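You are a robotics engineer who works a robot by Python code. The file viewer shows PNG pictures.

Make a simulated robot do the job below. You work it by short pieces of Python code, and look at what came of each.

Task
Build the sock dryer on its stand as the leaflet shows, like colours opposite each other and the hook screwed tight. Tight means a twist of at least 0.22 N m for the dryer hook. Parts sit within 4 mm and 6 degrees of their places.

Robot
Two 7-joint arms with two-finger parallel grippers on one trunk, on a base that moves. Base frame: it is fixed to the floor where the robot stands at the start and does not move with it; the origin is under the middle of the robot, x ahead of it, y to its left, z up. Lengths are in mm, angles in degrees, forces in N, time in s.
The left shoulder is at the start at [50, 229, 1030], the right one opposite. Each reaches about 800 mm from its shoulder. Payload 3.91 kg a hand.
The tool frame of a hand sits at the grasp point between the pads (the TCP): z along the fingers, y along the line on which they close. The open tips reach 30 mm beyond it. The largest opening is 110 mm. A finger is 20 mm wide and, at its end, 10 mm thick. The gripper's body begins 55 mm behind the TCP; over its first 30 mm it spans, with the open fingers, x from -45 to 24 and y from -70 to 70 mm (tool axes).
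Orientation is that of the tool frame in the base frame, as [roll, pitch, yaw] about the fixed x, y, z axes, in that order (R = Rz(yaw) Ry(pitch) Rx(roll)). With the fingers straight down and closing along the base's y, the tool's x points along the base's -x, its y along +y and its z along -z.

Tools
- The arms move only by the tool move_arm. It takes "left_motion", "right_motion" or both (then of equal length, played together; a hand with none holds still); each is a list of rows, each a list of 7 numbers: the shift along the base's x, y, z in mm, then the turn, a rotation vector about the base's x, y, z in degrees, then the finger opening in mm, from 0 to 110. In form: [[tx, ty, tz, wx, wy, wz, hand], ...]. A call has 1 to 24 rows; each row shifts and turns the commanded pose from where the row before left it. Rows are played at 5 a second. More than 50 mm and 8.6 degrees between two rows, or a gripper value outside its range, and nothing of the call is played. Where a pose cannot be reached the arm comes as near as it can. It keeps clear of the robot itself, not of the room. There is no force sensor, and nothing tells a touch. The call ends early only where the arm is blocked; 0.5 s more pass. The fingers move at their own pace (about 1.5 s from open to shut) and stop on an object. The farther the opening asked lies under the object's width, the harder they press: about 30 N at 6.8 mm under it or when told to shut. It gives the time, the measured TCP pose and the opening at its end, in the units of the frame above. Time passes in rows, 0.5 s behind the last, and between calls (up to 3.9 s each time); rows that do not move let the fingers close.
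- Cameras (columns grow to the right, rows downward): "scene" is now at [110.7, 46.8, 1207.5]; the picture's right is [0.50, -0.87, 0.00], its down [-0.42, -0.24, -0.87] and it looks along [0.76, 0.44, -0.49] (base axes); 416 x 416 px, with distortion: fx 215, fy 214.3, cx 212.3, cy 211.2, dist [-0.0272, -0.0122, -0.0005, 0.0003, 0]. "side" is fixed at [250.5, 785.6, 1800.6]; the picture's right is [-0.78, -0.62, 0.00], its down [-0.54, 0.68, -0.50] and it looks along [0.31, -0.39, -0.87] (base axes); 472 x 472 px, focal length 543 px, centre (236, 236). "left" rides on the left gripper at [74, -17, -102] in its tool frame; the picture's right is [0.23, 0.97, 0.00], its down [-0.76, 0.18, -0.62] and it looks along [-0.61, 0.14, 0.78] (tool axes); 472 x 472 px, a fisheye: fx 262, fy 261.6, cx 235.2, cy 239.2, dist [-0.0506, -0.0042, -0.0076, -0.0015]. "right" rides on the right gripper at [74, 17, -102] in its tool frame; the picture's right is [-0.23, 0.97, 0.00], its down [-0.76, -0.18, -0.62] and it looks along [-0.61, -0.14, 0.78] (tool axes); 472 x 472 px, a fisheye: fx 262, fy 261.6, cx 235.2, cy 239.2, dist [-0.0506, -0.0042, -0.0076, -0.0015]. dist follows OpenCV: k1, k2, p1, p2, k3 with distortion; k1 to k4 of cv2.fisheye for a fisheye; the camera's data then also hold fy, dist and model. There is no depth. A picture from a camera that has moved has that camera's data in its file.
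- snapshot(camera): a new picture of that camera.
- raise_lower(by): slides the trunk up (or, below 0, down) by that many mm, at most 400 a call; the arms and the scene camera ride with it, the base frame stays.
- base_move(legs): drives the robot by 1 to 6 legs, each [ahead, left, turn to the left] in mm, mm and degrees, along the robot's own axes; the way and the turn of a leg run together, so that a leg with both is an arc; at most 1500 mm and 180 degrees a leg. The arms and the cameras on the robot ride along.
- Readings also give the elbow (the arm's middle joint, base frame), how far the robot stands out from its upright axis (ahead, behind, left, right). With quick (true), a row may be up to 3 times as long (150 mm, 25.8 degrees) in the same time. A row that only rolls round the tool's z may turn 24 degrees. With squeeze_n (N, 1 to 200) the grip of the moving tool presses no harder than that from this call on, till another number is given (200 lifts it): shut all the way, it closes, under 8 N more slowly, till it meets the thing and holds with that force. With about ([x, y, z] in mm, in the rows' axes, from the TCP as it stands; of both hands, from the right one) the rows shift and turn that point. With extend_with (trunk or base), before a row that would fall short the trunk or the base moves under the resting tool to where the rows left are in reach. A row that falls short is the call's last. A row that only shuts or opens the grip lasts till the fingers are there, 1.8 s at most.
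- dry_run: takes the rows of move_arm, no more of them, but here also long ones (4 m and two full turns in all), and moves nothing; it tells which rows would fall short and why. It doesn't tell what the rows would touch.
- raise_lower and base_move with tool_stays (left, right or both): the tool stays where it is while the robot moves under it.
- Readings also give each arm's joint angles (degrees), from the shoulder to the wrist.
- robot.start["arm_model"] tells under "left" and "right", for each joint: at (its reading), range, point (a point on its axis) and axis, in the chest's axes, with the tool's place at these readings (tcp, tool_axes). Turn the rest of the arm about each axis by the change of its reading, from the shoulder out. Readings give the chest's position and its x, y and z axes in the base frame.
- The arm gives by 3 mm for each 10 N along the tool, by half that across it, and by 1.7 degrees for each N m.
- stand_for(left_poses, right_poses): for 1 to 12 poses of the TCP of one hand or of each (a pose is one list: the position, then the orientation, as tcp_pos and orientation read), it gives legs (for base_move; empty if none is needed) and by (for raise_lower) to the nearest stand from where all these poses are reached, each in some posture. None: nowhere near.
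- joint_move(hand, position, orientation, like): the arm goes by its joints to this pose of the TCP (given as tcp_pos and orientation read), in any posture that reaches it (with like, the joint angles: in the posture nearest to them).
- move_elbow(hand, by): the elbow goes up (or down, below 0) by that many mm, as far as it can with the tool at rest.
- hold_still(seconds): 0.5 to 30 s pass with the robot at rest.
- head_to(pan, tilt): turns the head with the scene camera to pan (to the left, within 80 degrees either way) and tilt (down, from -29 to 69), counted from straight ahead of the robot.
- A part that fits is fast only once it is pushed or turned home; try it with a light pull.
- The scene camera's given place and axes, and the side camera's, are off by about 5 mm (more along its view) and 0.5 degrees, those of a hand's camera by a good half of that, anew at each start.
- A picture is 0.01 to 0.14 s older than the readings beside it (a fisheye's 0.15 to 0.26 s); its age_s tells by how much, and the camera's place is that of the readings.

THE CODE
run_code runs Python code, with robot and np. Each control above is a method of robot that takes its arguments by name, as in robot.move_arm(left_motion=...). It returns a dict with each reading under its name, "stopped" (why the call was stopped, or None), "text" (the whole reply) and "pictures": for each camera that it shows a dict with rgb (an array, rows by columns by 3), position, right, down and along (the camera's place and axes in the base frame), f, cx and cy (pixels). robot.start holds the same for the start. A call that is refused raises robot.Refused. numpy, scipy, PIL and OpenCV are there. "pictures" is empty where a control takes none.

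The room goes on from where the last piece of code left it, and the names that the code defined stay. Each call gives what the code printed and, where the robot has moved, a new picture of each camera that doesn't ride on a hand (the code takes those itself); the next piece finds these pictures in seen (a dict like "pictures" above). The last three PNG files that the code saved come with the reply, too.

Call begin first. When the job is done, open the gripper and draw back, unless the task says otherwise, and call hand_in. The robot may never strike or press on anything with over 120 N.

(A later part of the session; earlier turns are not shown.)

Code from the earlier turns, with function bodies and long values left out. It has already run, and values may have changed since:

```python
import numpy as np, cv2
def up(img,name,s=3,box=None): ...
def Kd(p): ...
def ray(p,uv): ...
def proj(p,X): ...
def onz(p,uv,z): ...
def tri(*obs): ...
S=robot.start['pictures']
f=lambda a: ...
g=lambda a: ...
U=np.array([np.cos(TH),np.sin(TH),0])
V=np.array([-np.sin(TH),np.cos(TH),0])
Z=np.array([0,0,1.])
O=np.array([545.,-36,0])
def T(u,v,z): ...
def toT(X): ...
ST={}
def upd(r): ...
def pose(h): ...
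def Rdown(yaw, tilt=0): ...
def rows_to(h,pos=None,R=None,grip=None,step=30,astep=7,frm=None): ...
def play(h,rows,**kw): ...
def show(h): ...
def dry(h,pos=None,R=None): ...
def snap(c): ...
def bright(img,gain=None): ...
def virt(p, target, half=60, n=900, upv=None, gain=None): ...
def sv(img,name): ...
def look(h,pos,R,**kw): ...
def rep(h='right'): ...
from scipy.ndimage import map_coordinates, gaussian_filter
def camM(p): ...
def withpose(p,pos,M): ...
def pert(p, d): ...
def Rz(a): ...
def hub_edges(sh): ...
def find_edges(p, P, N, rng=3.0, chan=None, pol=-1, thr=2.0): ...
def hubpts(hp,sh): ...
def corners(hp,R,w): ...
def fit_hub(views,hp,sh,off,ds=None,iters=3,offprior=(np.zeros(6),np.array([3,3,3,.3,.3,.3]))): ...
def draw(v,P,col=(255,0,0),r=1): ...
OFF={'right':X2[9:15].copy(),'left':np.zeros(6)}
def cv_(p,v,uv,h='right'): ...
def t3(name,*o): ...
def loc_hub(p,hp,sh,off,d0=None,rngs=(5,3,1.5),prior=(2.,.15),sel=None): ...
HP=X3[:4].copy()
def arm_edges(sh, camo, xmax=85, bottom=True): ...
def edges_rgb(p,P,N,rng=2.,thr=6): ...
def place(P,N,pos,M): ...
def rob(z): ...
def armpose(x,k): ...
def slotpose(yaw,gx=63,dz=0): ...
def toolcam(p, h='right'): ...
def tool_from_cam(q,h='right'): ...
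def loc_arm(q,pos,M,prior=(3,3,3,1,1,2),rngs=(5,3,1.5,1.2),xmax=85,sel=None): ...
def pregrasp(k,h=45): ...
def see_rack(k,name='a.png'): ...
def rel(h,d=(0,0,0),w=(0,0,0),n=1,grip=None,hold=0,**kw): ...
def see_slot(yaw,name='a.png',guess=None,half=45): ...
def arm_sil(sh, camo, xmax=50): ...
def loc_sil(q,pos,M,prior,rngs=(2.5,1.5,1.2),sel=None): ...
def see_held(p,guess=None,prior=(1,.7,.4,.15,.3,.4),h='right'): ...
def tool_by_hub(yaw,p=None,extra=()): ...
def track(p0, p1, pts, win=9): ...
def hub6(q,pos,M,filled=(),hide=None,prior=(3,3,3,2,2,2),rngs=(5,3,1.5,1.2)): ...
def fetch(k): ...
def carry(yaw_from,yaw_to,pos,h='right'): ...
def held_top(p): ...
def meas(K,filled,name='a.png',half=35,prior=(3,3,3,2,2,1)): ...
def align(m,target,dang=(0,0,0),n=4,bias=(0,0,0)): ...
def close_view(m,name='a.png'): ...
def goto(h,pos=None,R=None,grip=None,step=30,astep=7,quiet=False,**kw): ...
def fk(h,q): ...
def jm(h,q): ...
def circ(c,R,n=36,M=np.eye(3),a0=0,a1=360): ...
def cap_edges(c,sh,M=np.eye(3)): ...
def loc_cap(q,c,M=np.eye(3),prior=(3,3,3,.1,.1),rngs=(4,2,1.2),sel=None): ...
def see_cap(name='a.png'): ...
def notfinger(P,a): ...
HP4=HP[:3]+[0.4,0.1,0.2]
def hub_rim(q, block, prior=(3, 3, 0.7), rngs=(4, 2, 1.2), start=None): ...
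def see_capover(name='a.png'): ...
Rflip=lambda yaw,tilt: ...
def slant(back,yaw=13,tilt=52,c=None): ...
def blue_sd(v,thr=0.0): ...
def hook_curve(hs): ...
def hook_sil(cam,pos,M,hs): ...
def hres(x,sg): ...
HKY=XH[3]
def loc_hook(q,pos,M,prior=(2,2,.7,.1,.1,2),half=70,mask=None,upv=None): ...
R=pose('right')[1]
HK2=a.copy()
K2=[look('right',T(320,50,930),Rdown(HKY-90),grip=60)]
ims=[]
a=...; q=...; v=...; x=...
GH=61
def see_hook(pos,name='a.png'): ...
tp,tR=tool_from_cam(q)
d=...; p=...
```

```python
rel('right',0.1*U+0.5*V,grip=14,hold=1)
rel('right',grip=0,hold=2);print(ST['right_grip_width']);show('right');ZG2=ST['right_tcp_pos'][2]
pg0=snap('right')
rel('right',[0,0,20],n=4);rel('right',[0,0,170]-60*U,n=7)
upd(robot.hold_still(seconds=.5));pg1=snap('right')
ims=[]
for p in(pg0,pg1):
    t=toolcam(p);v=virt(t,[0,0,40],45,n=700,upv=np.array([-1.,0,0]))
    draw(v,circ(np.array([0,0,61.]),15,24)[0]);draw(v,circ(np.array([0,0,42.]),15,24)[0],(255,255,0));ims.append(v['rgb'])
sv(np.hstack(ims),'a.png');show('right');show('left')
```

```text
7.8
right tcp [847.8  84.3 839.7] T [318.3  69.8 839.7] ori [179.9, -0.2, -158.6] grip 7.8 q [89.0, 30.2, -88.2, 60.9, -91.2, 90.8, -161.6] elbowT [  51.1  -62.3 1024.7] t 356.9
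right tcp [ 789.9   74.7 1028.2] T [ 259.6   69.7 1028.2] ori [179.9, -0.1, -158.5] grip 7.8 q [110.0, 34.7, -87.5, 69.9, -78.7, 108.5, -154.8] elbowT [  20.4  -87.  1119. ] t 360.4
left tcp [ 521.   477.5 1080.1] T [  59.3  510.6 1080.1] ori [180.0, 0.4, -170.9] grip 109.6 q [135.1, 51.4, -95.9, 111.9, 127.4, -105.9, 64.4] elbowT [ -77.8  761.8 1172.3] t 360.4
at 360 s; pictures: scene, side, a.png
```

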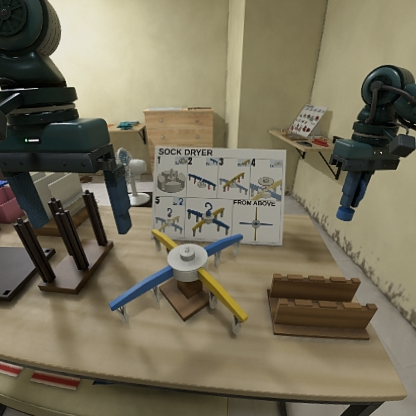

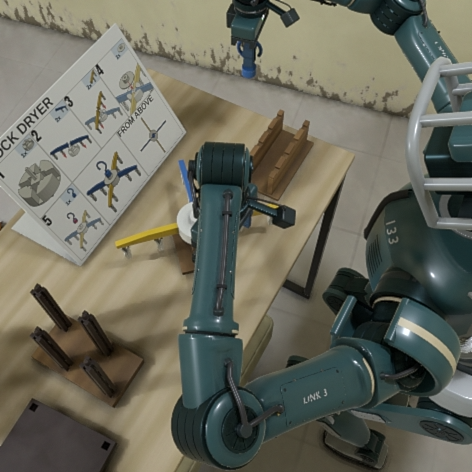

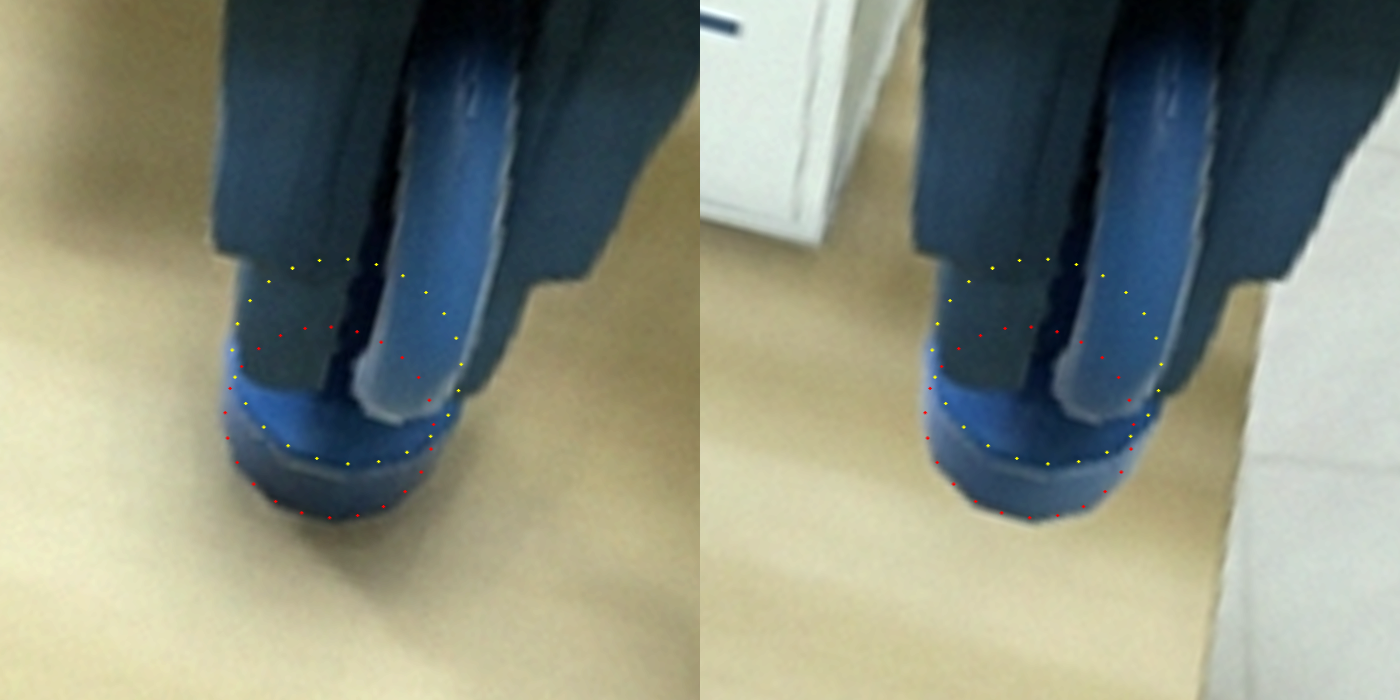

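```python
goto('left',T(40,600,1090),Rdown(9.3),quiet=True)
r=upd(robot.base_move(legs=[[0,80,0]]));print(r['stopped'],toT([*r['robot x, y, heading'][:2],0]),r['robot x, y, heading'])
goto('right',T(250,300,1030),Rdown(9.3),quiet=True)
PT=look('right',T(262,385,1005),Rdown(9.3));q=pert(PT,OFF['right'])
CAP2=HP4+[0,0,17.5]
a,b_,P,info=loc_cap(q,CAP2,prior=(3,3,1.5,.3,.3),sel=lambda P,a:np.linalg.norm((P-a)[:,:2],axis=1)>10);print(toT(a),info)
v=virt(q,a,25,n=700,upv=U,gain=1);im=v['rgb'].astype(float);lo,hi=np.percentile(im,[1,99.5]);v['rgb']=np.clip((im-lo)/(hi-lo)*255,0,255).astype(np.uint8)
draw(v,P);draw(v,circ(a+[0,0,12.7],3.8,16)[0],(0,160,0))
v2=draw(virt(q,a,70,n=700,upv=U),P)
sv(np.hstack([v['rgb'],v2['rgb']]),'a.png');CAPV=a.copy()
```

```text
None [-277.2  382.6    0. ] [209.6, 296.8, 9.3]
right tcp [ 741.4  387.5 1002.8] T [ 262.3  386.2 1002.8] ori [179.9, -0.4, -170.7] grip 7.8 q [108.7, 1.4, -90.5, 51.9, -74.7, 101.6, -128.0] elbowT [  62.7  168.  1129.4] t 365.5
[187.6 403.4 909.4] ([-1.28, 0.88, 1.59, -0.63, -0.24], 96, 0.07)
at 366 s; pictures: scene, side, a.png
```

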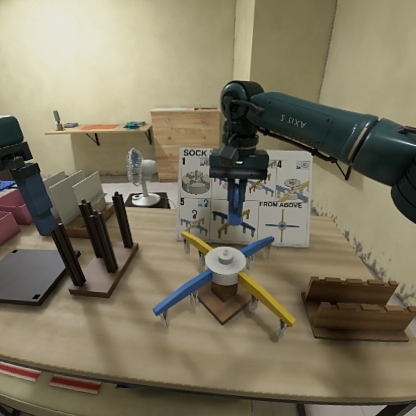

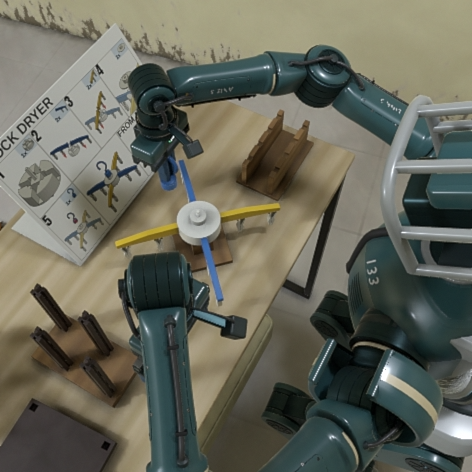

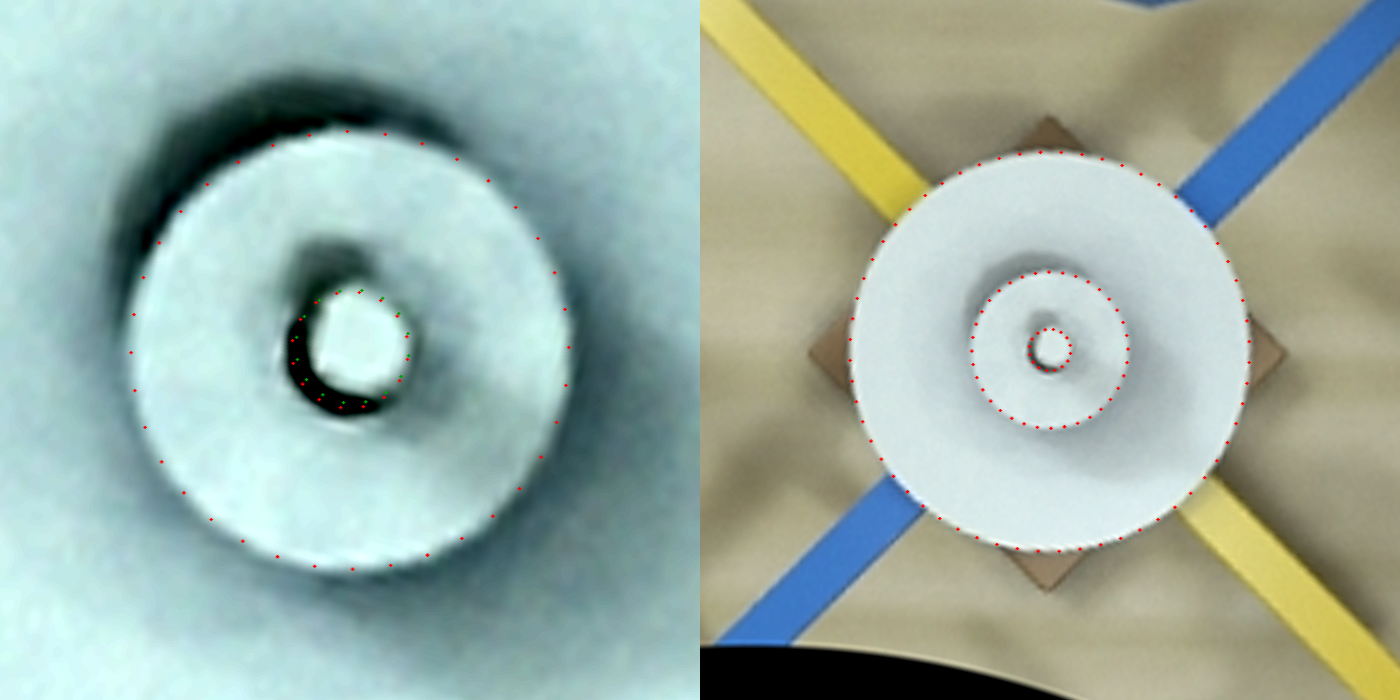

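```python
POST=CAPV+0.5*U-0.85*V;POST[2]=920.4
goto('right',T(230,350,1030),Rdown(9.3),quiet=True)
goto('left',T(90,560,1040),Rdown(-20,20),quiet=True)
dry('left',T(125,510,958),Rdown(-50.7,70))
goto('left',T(120,520,1000),Rdown(-50.7,60),quiet=True)
goto('left',T(125,510,958),Rdown(-50.7,70),step=15)
goto('right',POST+[0,0,61+40],Rdown(9.3+25),quiet=True)
goto('right',POST+[0,0,61+10],Rdown(9.3+25),step=10)
upd(robot.hold_still(seconds=.5))
pl=snap('left');sv(virt(pert(pl,OFF['left']),POST,50,n=800,upv=Z)['rgb'],'a.png')
pr_=snap('right');sv(virt(pert(pr_,OFF['right']),POST,60,n=800,upv=U)['rgb'],'b.png')
```

```text
every row is in reach
left tcp [584.6 488.3 958. ] T [123.8 511.  958. ] ori [179.4, 69.9, 128.5] grip 109.6 q [95.3, 76.9, -97.9, 135.4, 93.9, -17.3, -5.5] elbowT [-139.7  910.3 1035.3] t 371.3
right tcp [665.7 392.2 991. ] T [188.3 403.1 991. ] ori [-179.8, 0.2, -145.9] grip 7.8 q [108.7, 7.9, -88.2, 75.9, -73.2, 98.4, -135.3] elbowT [  67.1  130.2 1132.3] t 373.6
at 374 s; pictures: scene, side, a.png, b.png
```

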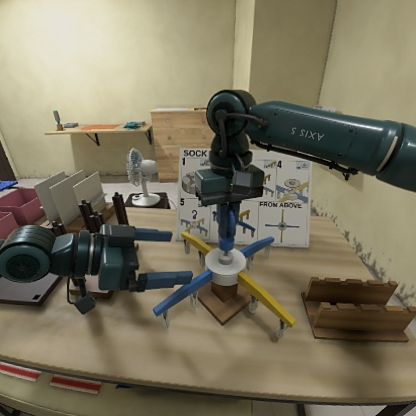

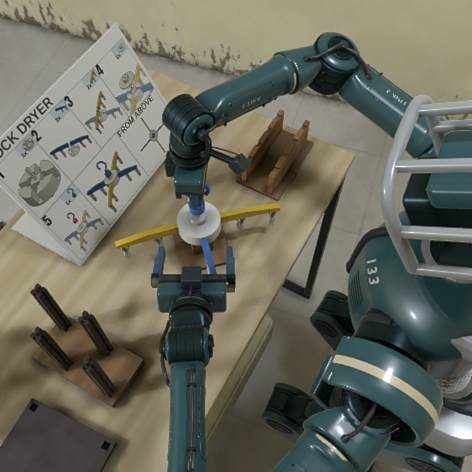

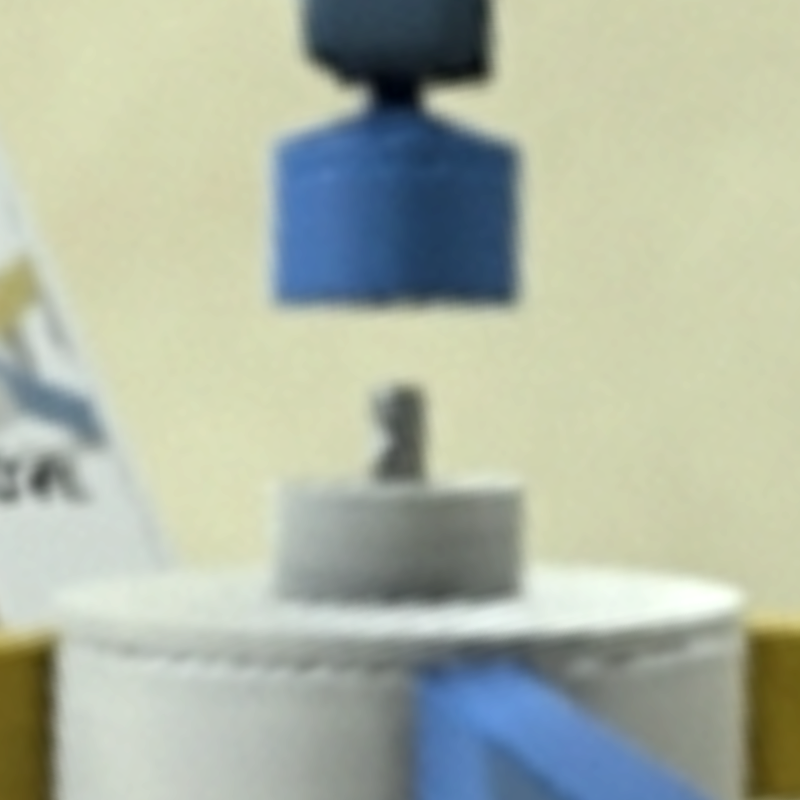

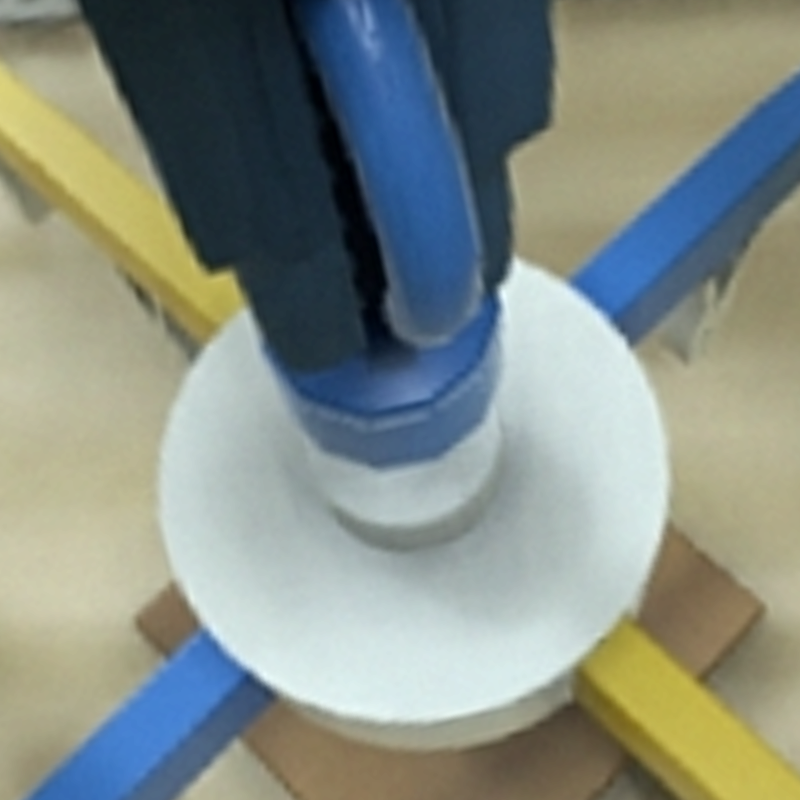

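```python
def cross(prof,lo,hi,rising):
    s_=prof[lo:hi];a_,b_=s_[:6].mean(),s_[-6:].mean();m_=(a_+b_)/2
    i=np.where((s_[:-1]-m_)*(s_[1:]-m_)<=0)[0]
    if len(i)==0: return np.nan
    i=i[0];return lo+i+(m_-s_[i])/(s_[i+1]-s_[i])
LQ=pert(pl,OFF['left'])
def left_view(name='a.png',half=50,n=800):
    p=snap('left');q=withpose(p,LQ['position'],camM(LQ));v=virt(q,POST,half,n=n,upv=Z,gain=1.1)
    if name: sv(v['rgb'],name)
    return v
def knob_meas(v):
    a=v['rgb'].astype(float);bl=a[...,2]-a[...,0]
    col=bl[:,340:460].mean(1);rows=np.where(col[:520]>25)[0];bot=rows.max()
    zb=cross(col,bot-22,bot+22,False)
    row=bl[bot-90:bot-25].mean(0);l=cross(row,245,310,True);r=cross(row,490,555,False)
    return ((l+r)/2-399.5)/8,(399.5-zb)/8,(r-l)/8
def right_meas(name=None):
    p=snap('right');q=pert(p,OFF['right']);tp,tR=tool_from_cam(q);fw=tR.apply([1,0,0])
    def sel(P,a):
        Q=P-a;return (np.linalg.norm(Q[:,:2],axis=1)>30)&(Q@fw>-12)
    a,b_,P,info=loc_cap(q,CAPV,prior=(3,3,1,.1,.1),sel=sel,rngs=(5,2.5,1.2))
    e=tp+tR.apply([0,0,61])-(a+0.5*U-0.85*V)
    if name: sv(draw(virt(q,POST,60,n=800,upv=U),P)['rgb'],name)
    return toT(e+O),info,p
def report():
    upd(robot.hold_still(seconds=.5));v=left_view();k=knob_meas(v);e,info,p=right_meas()
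    print('left view: knob x %.2f, bottom z %.2f, width %.1f'%k,'| right view: knob-cap top',e,info[1:],'| tcp',ST['right_tcp_pos'],ST['right_orientation'],'q7',ST['right_joint angles'][6])
    return k,e
k,e=report()
LR=virt(LQ,POST,50,n=8,upv=Z)['right'];print(toT(LR*10+O))
```

```text
left view: knob x -0.60, bottom z 12.48, width 30.5 | right view: knob-cap top [ 0.7  1.3 20.2] (35, 0.1) | tcp [666.0, 392.0, 991.3] [-179.8, 0.2, -145.9] q7 -135.3
[-8.3 -5.5  0. ]
at 375 s; pictures: scene, side, a.png
```

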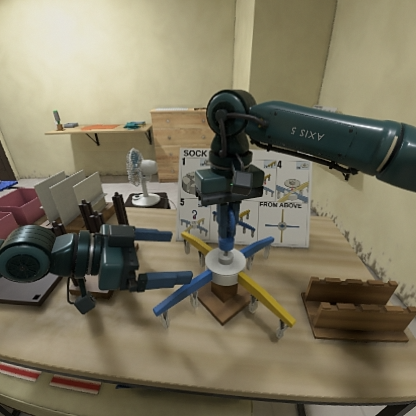

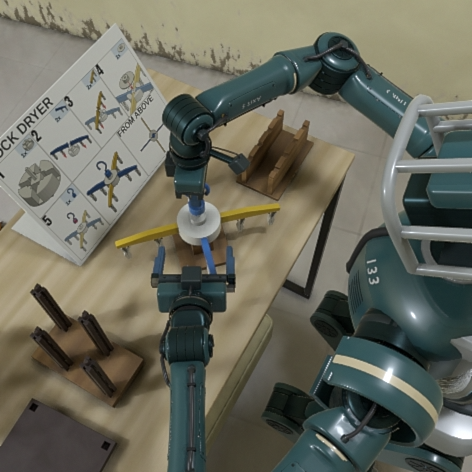

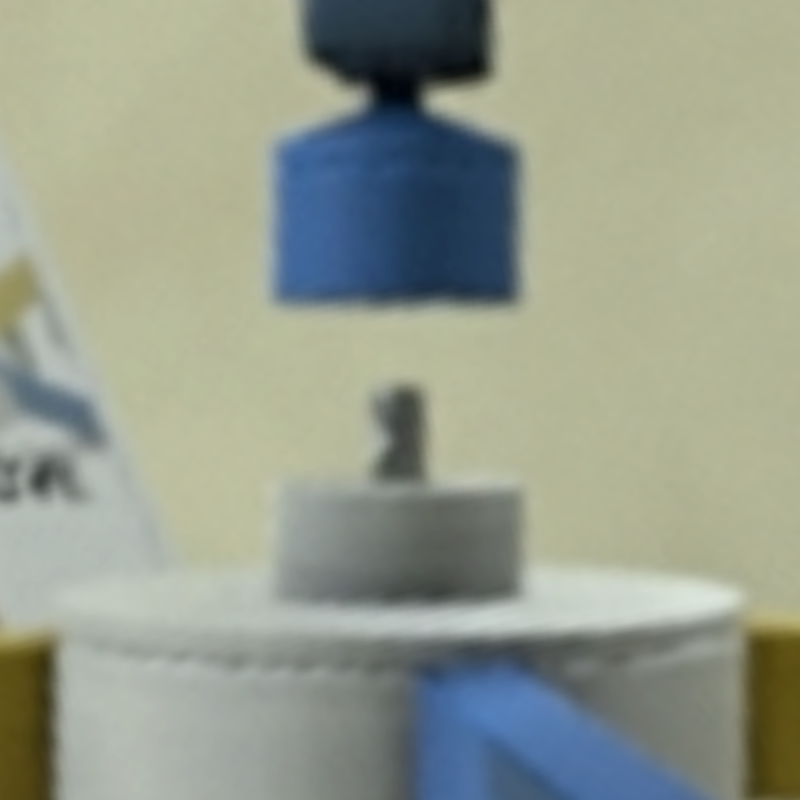

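```python
rel('right',-0.6*V+[0,0,-8.5],n=4);k,e=report()
```

```text
left view: knob x -0.31, bottom z 3.78, width 30.4 | right view: knob-cap top [ 0.8  0.7 11.5] (33, 0.11) | tcp [666.0, 390.7, 983.9] [-179.8, 0.2, -145.9] q7 -135.0
at 376 s; pictures: scene, side, a.png
```

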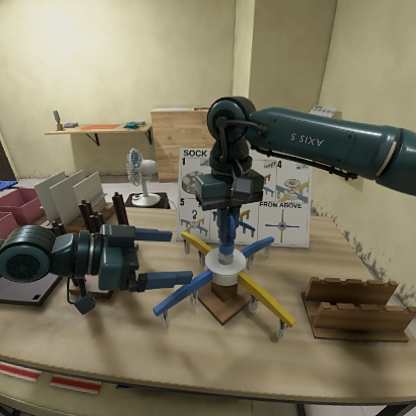

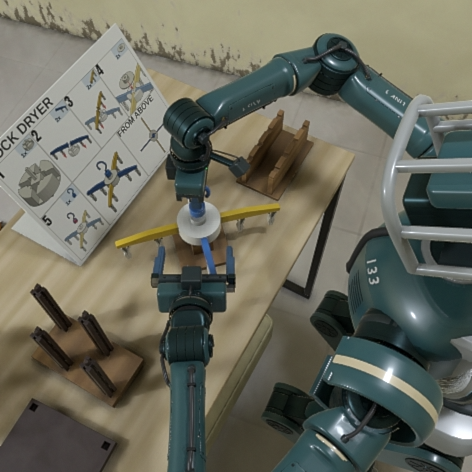

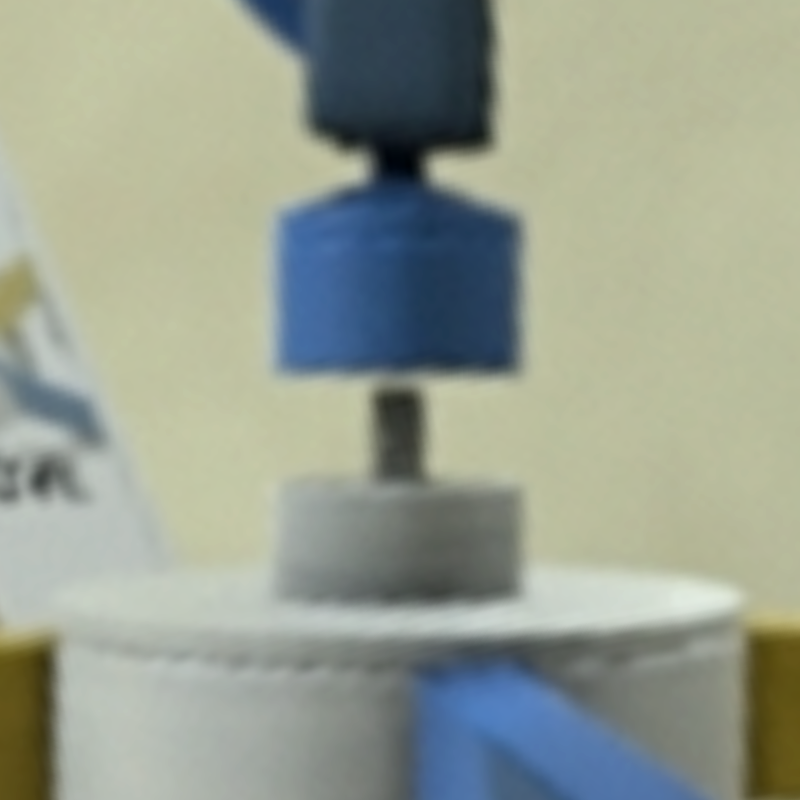

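```python
zc=k[1]
for dz in(3,1.5,1.5,1.5,1.5):
    rel('right',[0,0,-dz],n=2);zc-=dz;k,e=report();print('   commanded',round(zc,1),'lag',round(k[1]-zc,1))
    if k[1]-zc>1.3: break
```

```text
left view: knob x -0.31, bottom z 0.09, width 30.3 | right view: knob-cap top [0.9 0.8 8. ] (34, 0.08) | tcp [667.0, 390.6, 980.4] [-179.8, 0.2, -145.9] q7 -134.9
   commanded 0.8 lag -0.7
left view: knob x -0.39, bottom z -1.00, width 30.3 | right view: knob-cap top [0.9 0.7 7.1] (33, 0.07) | tcp [666.5, 390.4, 979.6] [-179.8, 0.2, -145.9] q7 -134.9
   commanded -0.7 lag -0.3
left view: knob x -0.31, bottom z -2.87, width 30.4 | right view: knob-cap top [0.4 0.8 5.2] (34, 0.08) | tcp [665.8, 390.6, 976.2] [-179.9, 0.1, -145.9] q7 -134.8
   commanded -2.2 lag -0.7
left view: knob x -0.42, bottom z -2.93, width 30.3 | right view: knob-cap top [0.4 0.8 5.2] (34, 0.08) | tcp [665.8, 390.6, 976.1] [-179.9, 0.1, -145.9] q7 -134.9
   commanded -3.7 lag 0.8
left view: knob x -0.74, bottom z -3.10, width 30.4 | right view: knob-cap top [0.4 0.8 5.2] (34, 0.07) | tcp [665.7, 390.6, 976.1] [-179.9, 0.1, -145.9] q7 -134.9
   commanded -5.2 lag 2.1
at 382 s; pictures: scene, side, a.png
```

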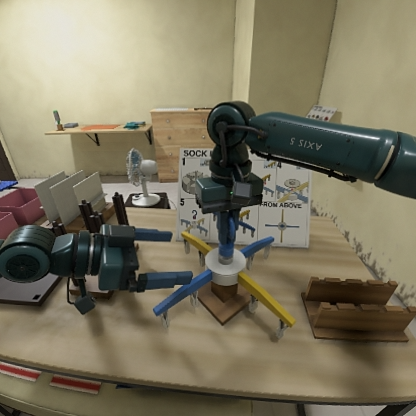

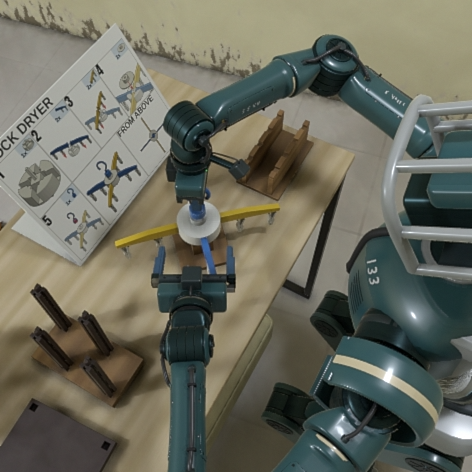

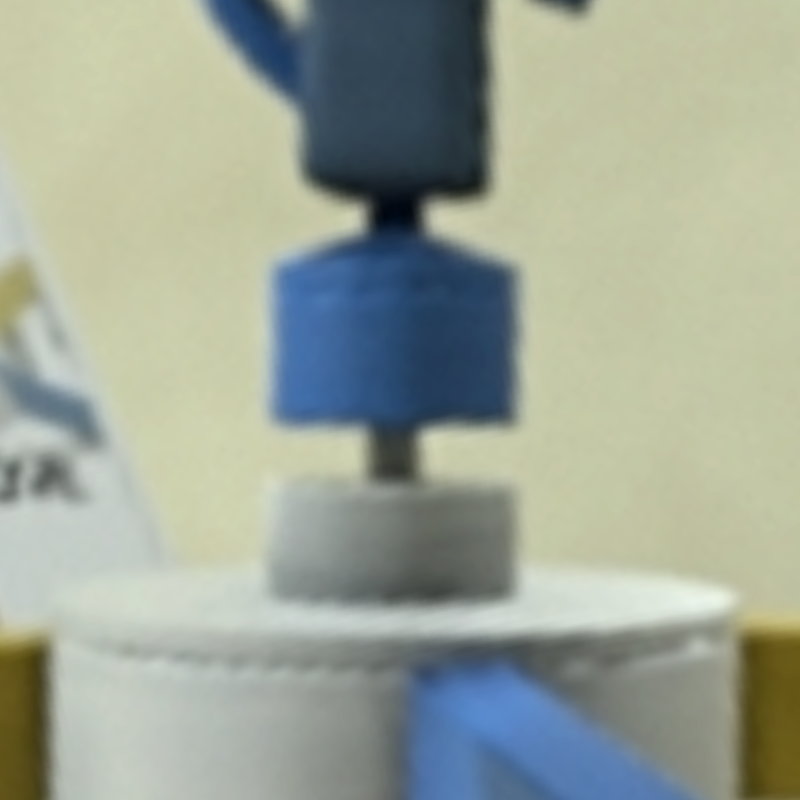

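```python
SD0=snap('side')
def arm_angle():
    # direction of the two left-pointing arms from the side camera
    p=snap('side');a=p['rgb'].astype(float);out=[]
    for K_,ch in((1,(a[...,0]+a[...,1])/2-a[...,2]),(0,a[...,2]-a[...,0]),(2,a[...,2]-a[...,0])):
        M=Rz(HP[3]+90*K_);ys=np.arange(-25,25.1,.25);prof=0
        for r_ in(120,130,140,150):
            P=np.array([[r_,y,-12-0.1*(r_-120)] for y in ys])@M.T+HP[:3];uv=proj(p,P);prof=prof+map_coordinates(ch,[uv[:,1],uv[:,0]],order=3)
        w_=np.clip(prof-(prof.max()+prof.min())/2,0,None);out.append(round(float(np.degrees((w_*ys).sum()/w_.sum()/135)),2))
    return out
print(arm_angle())
TURN=0
def turn(deg,dz=0,rate=8):
    global TURN,zc
    n=max(1,int(np.ceil(abs(deg)/rate)));r=rel('right',[0,0,dz],[0,0,-deg],n=n);TURN+=deg;zc+=dz
    k,e=report();print('   turned',TURN,'lag',round(k[1]-zc,1),'arms',arm_angle());return k
k=turn(45);k=turn(45)
```

```text
[1.06, 2.67, -2.26]
left view: knob x -0.49, bottom z -3.52, width 30.6 | right view: knob-cap top [0.5 0.1 5.2] (32, 0.07) | tcp [665.4, 392.1, 977.3] [179.8, 0.2, 169.1] q7 -90.6
   turned 45 lag 1.7 arms [0.61, 6.03, -2.52]
left view: knob x -0.51, bottom z -3.85, width 30.3 | right view: knob-cap top [ 0.3 -0.3  4.7] (32, 0.12) | tcp [666.1, 391.3, 976.5] [179.9, 0.0, 124.3] q7 -46.7
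   turned 90 lag 1.4 arms [0.68, 7.25, -2.73]
at 386 s; pictures: scene, side, a.png
```

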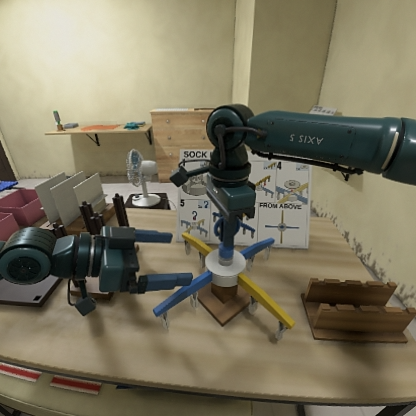

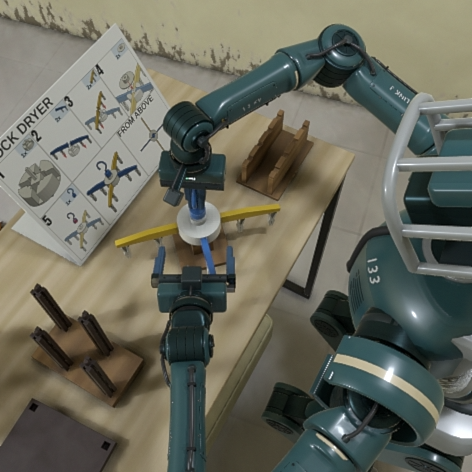

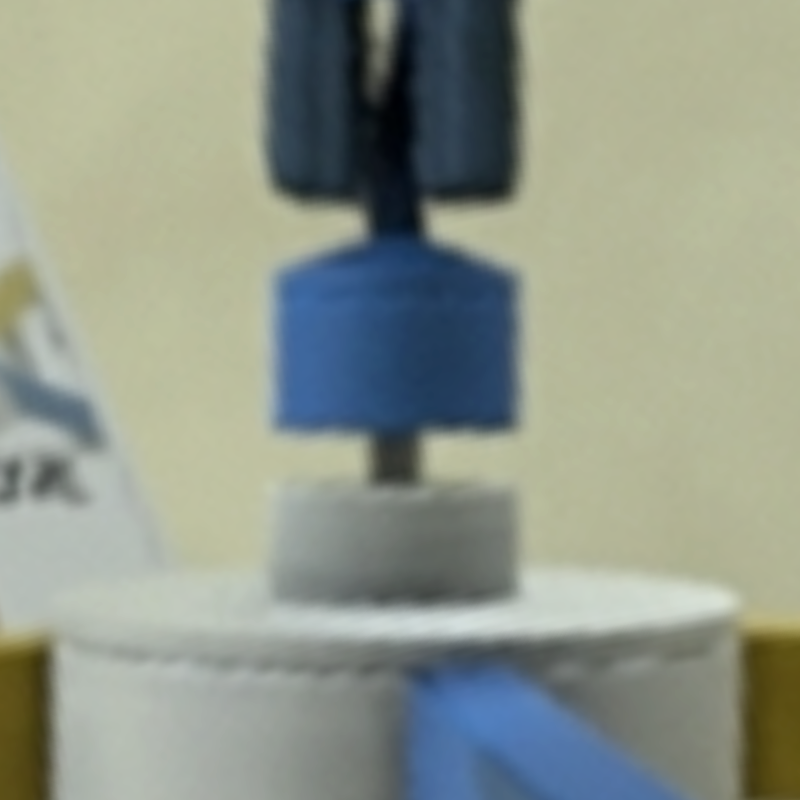

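```python
k=turn(90,-0.75);k=turn(90,-0.75)
```

```text
left view: knob x -0.41, bottom z -4.22, width 30.4 | right view: knob-cap top [-0.8 -0.3  4.3] (28, 0.11) | tcp [666.7, 391.4, 975.8] [180.0, 0.0, 34.3] q7 39.9
   turned 180 lag 1.7 arms [0.61, -2.23, -2.72]
left view: knob x -0.51, bottom z -4.84, width 30.4 | right view: knob-cap top [-0.9  0.8  4. ] (31, 0.09) | tcp [666.1, 390.7, 975.1] [-179.7, -0.1, -55.4] q7 123.1
   turned 270 lag 1.9 arms [0.48, 7.91, -2.74]
at 393 s; pictures: scene, side, a.png
```

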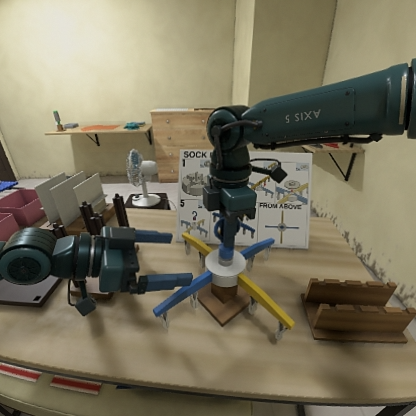

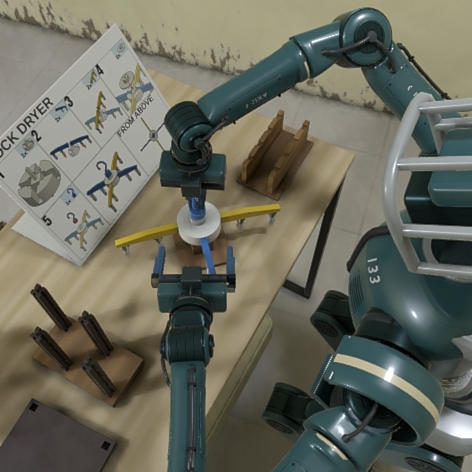

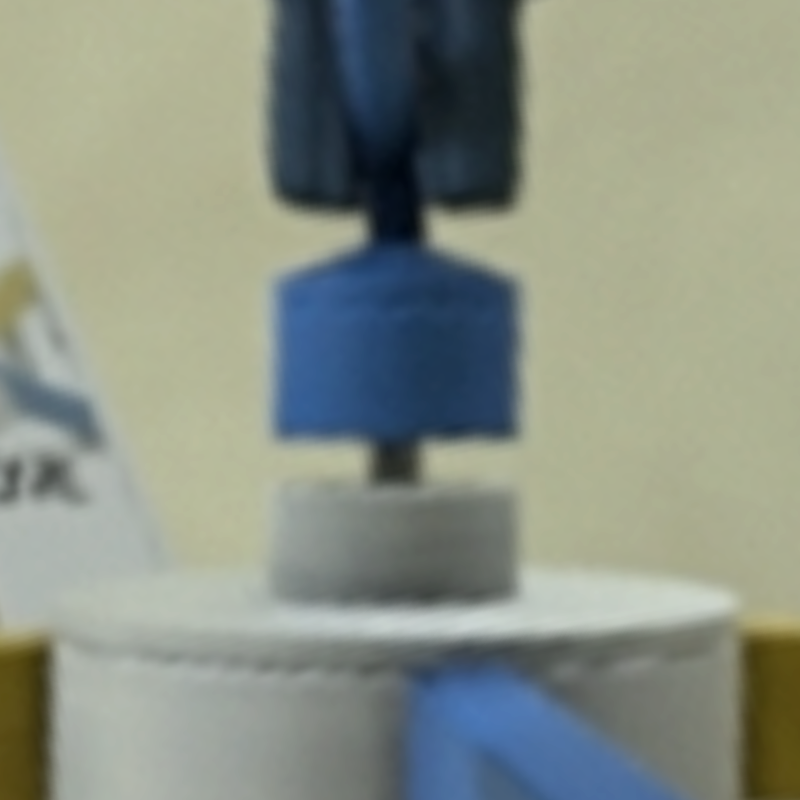

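```python
def regrip(check=True):
    rel('right',grip=14,hold=1);rel('right',grip=76,hold=1)
    play('right',[[0,0,0,0,0,20.,76.]]*9)
    rel('right',grip=16,hold=1)
rel('right',[0,0,2.0],n=2);zc+=2.0
regrip();k,e=report()
p=snap('right');t=toolcam(p);sv(virt(t,[0,0,30],50,n=700,upv=np.array([-1.,0,0]))['rgb'],'b.png')
```

```text
left view: knob x -0.48, bottom z -4.70, width 30.4 | right view: knob-cap top [ 0.3 -1.5  1.9] (31, 0.07) | tcp [665.5, 391.5, 972.0] [179.7, 0.3, 124.6] q7 -46.7
at 399 s; pictures: scene, side, a.png, b.png
```

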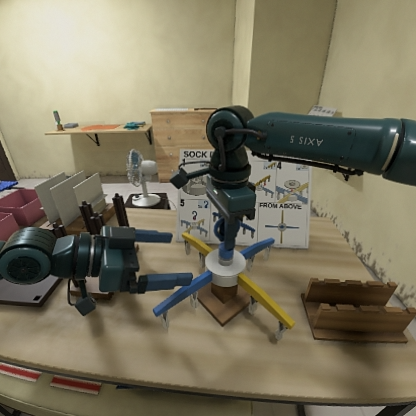

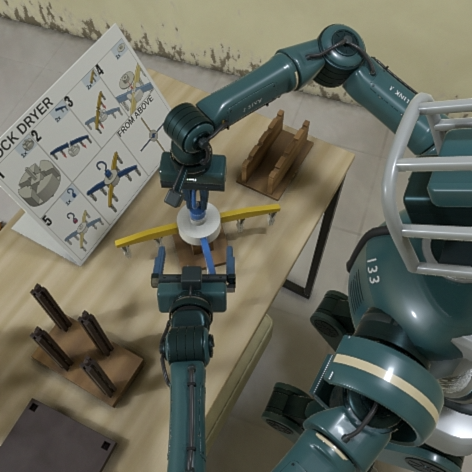

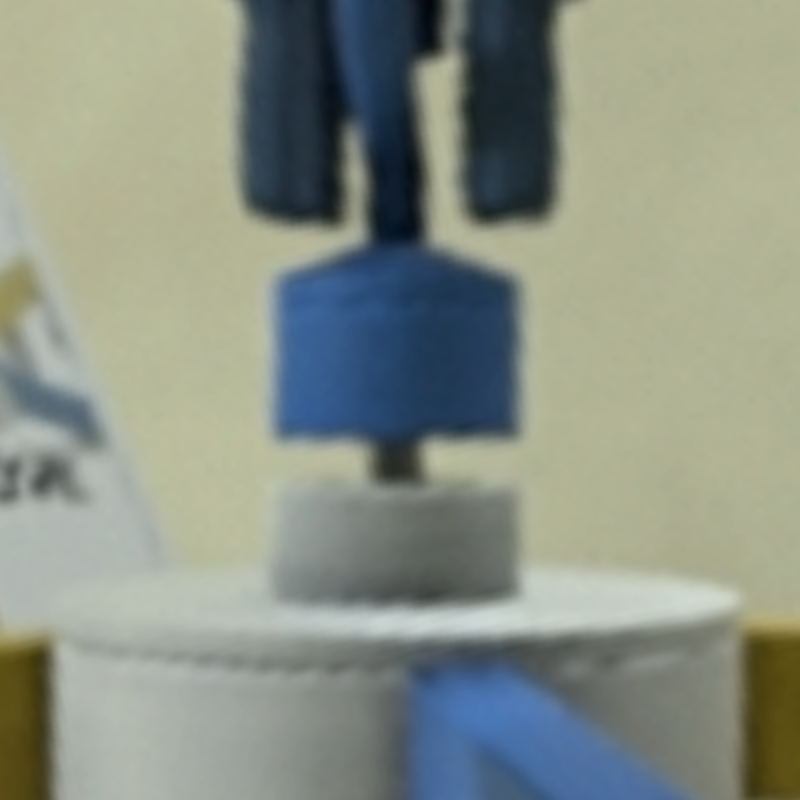

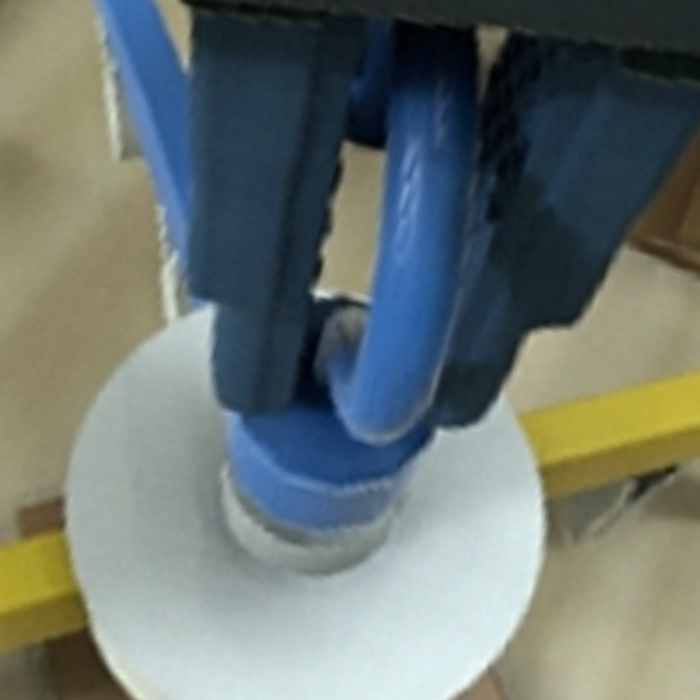

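```python
rel('right',0.6*V+[0,0,2.0],n=2)
def close_ring():
    rel('right',grip=0,hold=2)
def stroke(deg=180):
    global TURN
    n=int(np.ceil(deg/12));rel('right',[0,0,-2.3*deg/360],[0,0,-deg],n=n);TURN+=deg
    k,e=report();print('   turned',TURN,'gap',round(k[1]+10.4,1),'grip',ST['right_grip_width'],'arms',arm_angle());return k
for i in range(3):
    close_ring();k=stroke()
    if k[1]+10.4<2.2: break
    regrip();k,e=report()
```

```text
left view: knob x -0.50, bottom z -5.74, width 30.5 | right view: knob-cap top [-0.6  0.7  2.6] (30, 0.13) | tcp [666.9, 389.9, 974.3] [-180.0, 0.5, -55.7] q7 123.1
   turned 450 gap 4.7 grip 7.6 arms [0.48, 7.99, -2.91]
left view: knob x -0.47, bottom z -5.72, width 30.4 | right view: knob-cap top [ 0.6 -1.4  2.4] (32, 0.1) | tcp [665.4, 391.7, 973.9] [179.9, 0.5, 124.5] q7 -46.4
left view: knob x -0.60, bottom z -6.71, width 30.4 | right view: knob-cap top [-1.2  1.9  1.3] (32, 0.09) | tcp [667.4, 391.9, 973.1] [-179.9, 0.6, -55.9] q7 124.0
   turned 630 gap 3.7 grip 7.6 arms [-0.89, 8.32, -3.48]
left view: knob x -0.72, bottom z -6.74, width 30.4 | right view: knob-cap top [ 0.6 -1.6  0.3] (32, 0.08) | tcp [666.5, 390.7, 973.1] [179.8, 0.3, 124.4] q7 -46.4
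left view: knob x -0.44, bottom z -7.67, width 30.5 | right view: knob-cap top [-1.2  1.9 -0.4] (32, 0.09) | tcp [667.1, 391.7, 971.4] [-179.8, 0.4, -55.7] q7 123.8
   turned 810 gap 2.7 grip 7.5 arms [-0.84, 8.41, -3.33]
left view: knob x -0.66, bottom z -7.76, width 30.5 | right view: knob-cap top [ 0.7 -0.9 -0.4] (31, 0.06) | tcp [666.7, 392.9, 970.6] [-179.9, 0.5, 124.5] q7 -46.6
at 434 s; pictures: scene, side, a.png
```

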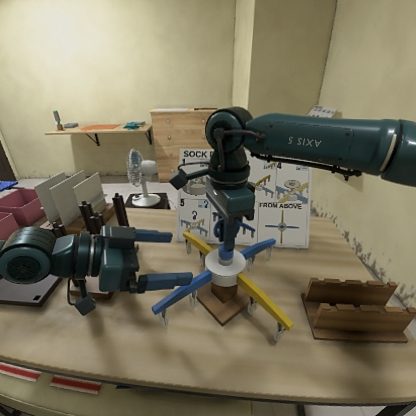

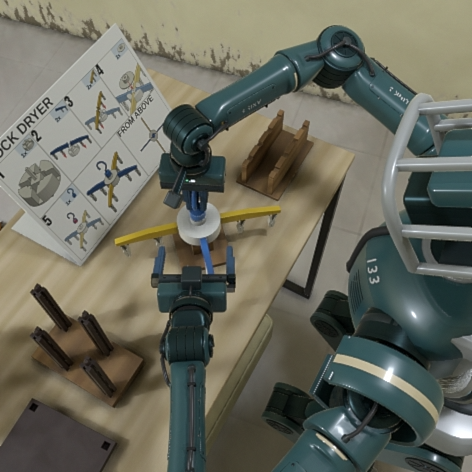

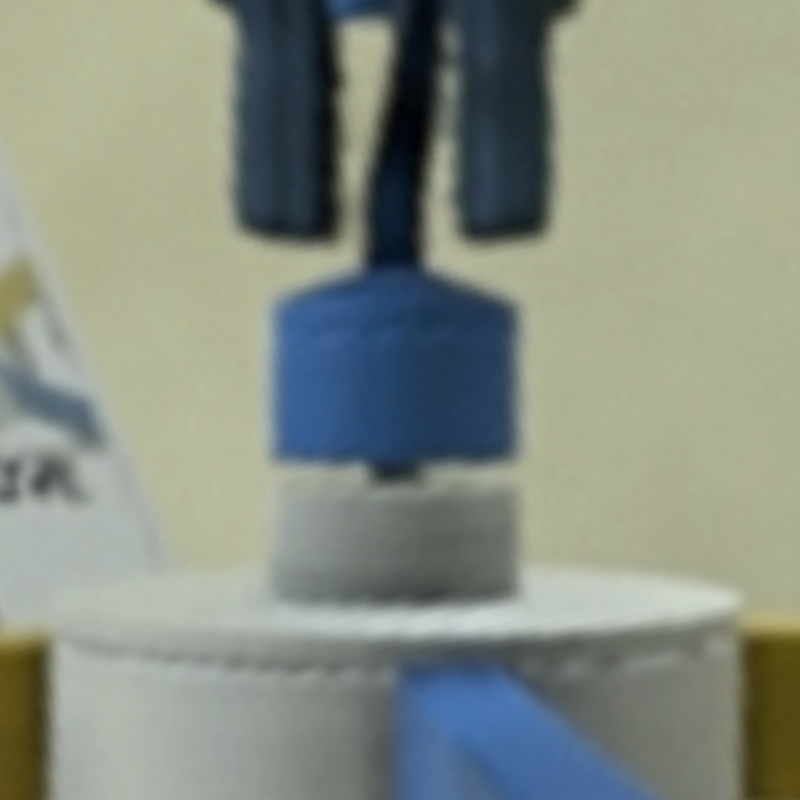

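```python
close_ring();k=stroke();regrip();k,e=report()
s_now=snap('side');STD=HP[:3]*[1,1,0]+[0,0,788]
v0=virt(S['side'],STD,90,n=600,upv=Z,gain=1);v1=virt(s_now,STD,90,n=600,upv=Z,gain=1)
mix=np.dstack([v0['rgb'][...,1],v1['rgb'][...,1],v1['rgb'][...,1]])
sv(np.hstack([v0['rgb'],v1['rgb'],mix]),'b.png')
```

```text
left view: knob x -0.61, bottom z -9.00, width 30.4 | right view: knob-cap top [-0.9  1.5 -1. ] (30, 0.09) | tcp [665.9, 391.2, 969.1] [-179.9, 0.4, -56.0] q7 124.7
   turned 990 gap 1.4 grip 7.9 arms [-0.77, 8.36, -3.5]
left view: knob x -0.65, bottom z -8.90, width 30.5 | right view: knob-cap top [-0.1 -1.7 -2.4] (32, 0.09) | tcp [665.7, 390.7, 968.6] [179.8, 0.4, 124.3] q7 -46.0
at 445 s; pictures: scene, side, a.png, b.png
```

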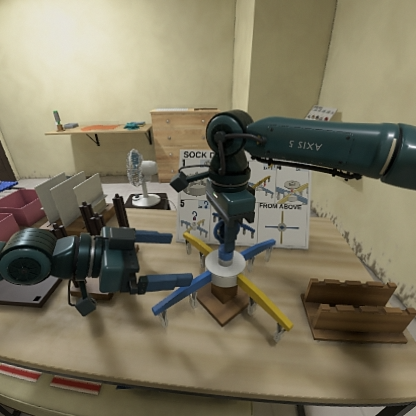

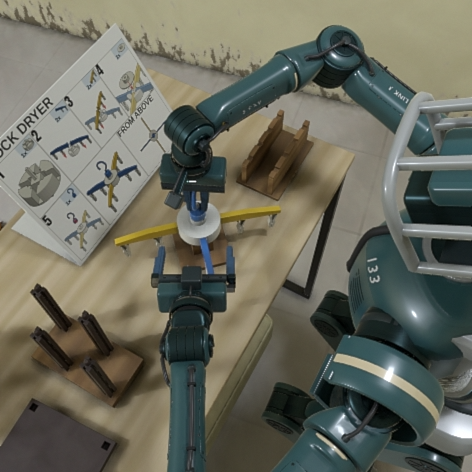

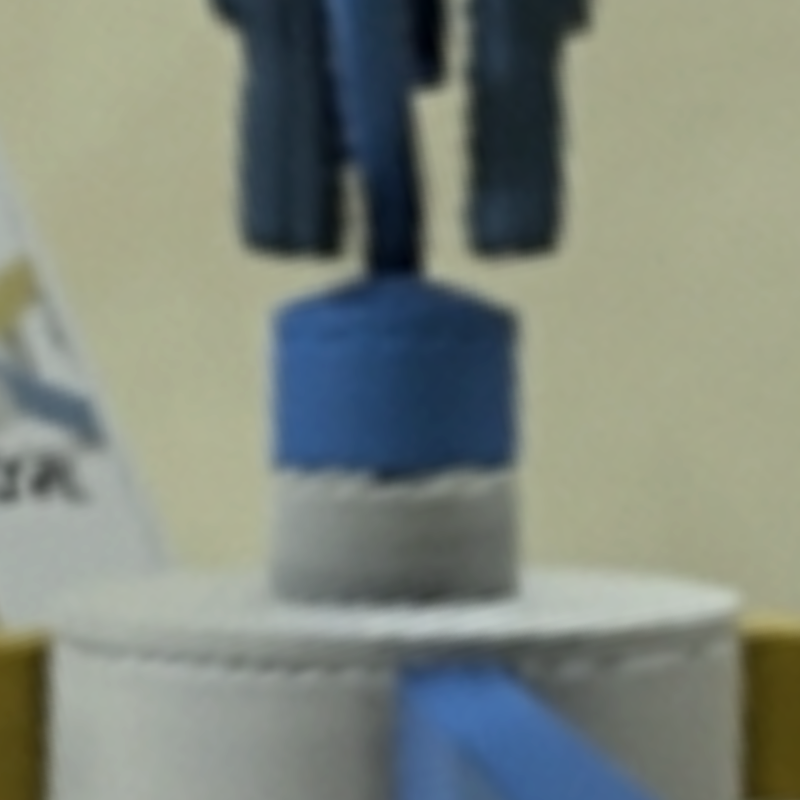

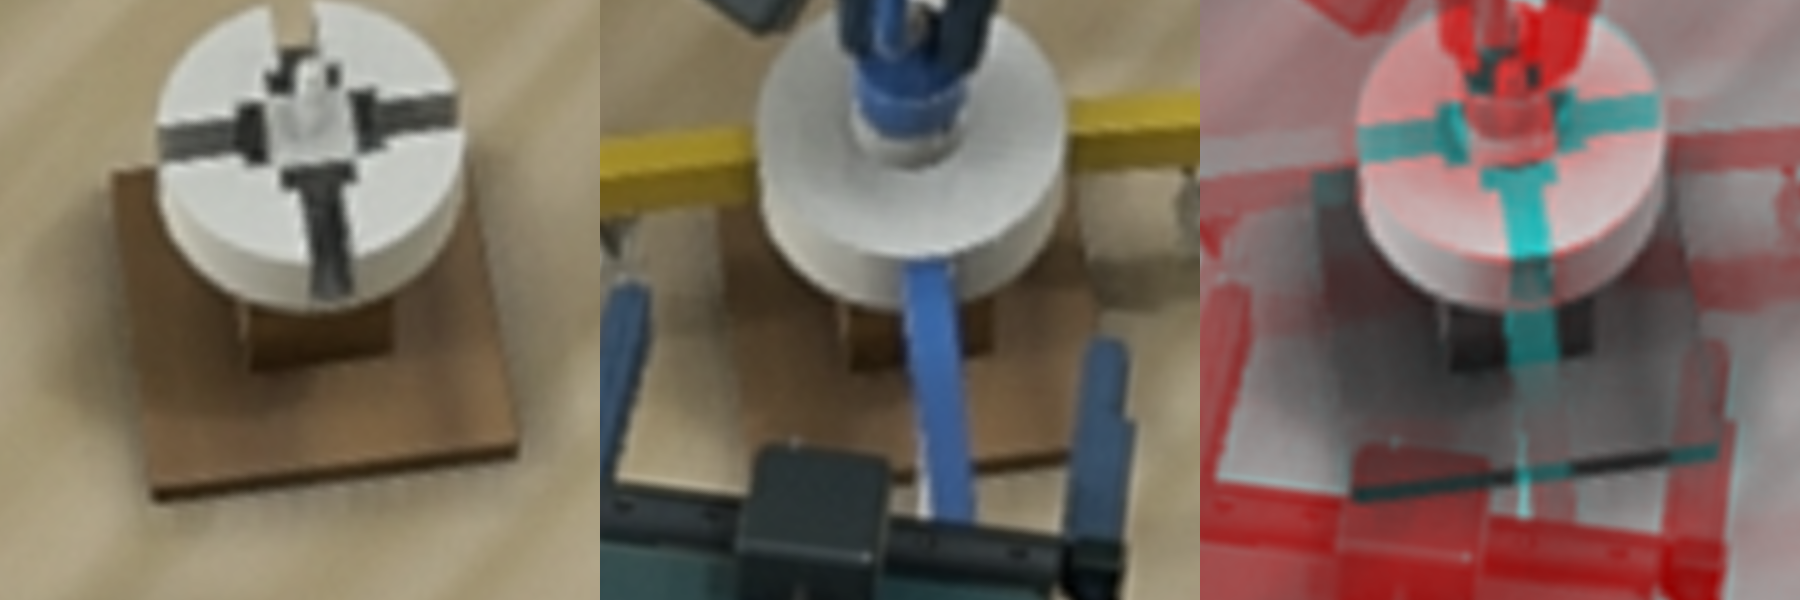

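```python
def ringview(p): return virt(toolcam(p),[26,0,-3],16,n=320,upv=np.array([0,0,-1.]),gain=2.0)
def ring_y(p):
    a=ringview(p)['rgb'].astype(float);pr=(a[130:190,:,2]-a[130:190,:,0]).mean(0);pr=gaussian_filter(pr,2)
    th=pr.min()+.55*(pr.max()-pr.min());w_=np.clip(pr-th,0,None);return ((w_*np.arange(320)).sum()/w_.sum()-159.5)/10
def yaw_of(R): 
    x=R.apply([-1,0,0]);return np.degrees(np.arctan2(x[1],x[0]))
wrap=lambda a:(a+180)%360-180
YC=124.1-180   # commanded heading of the tool's -x
LOG=[]
def status(tag=''):
    upd(robot.hold_still(seconds=.5));p=snap('right');k=knob_meas(left_view())
    y1=wrap(yaw_of(pose('right')[1])-YC);y2=wrap(yaw_of(tool_from_cam(pert(p,OFF['right']))[1])-YC)
    print(tag,'turn',TURN,'gap %.2f'%(k[1]+10.4),'yaw lag %.2f %.2f'%(y1,y2),'grip',ST['right_grip_width'],'ring y %.2f'%ring_y(p),'q7',ST['right_joint angles'][6],'z',ST['right_tcp_pos'][2],'arms',arm_angle()[::2])
    LOG.append((TURN,p));return y1,y2,ring_y(p),p
def step(deg,rate=8):
    global TURN,YC
    rel('right',[0,0,-2.0*deg/360],[0,0,-deg],n=max(1,int(np.ceil(abs(deg)/rate))));TURN+=deg;YC-=deg
    return status()
rel('right',[0,0,1.5]+0.5*V,n=1)
close_ring();r0=status('closed')
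for deg in(60,40,30,25,25):
    r1=step(deg)
    if (r1[0]+r1[1])/2>0.75 or abs(r1[2]-r0[2])>.8 or ST['right_grip_width']>8.6: break
sv(np.hstack([ringview(r0[3])['rgb'],ringview(r1[3])['rgb']]),'b.png')
```

```text
closed turn 990 gap 1.56 yaw lag 0.20 0.30 grip 7.5 ring y -2.16 q7 -46.3 z 971.0 arms [-0.68, -3.26]
 turn 1050 gap 1.04 yaw lag 0.30 0.32 grip 7.5 ring y -0.07 q7 11.4 z 970.7 arms [-0.78, -3.36]
at 450 s; pictures: scene, side, a.png, b.png
```

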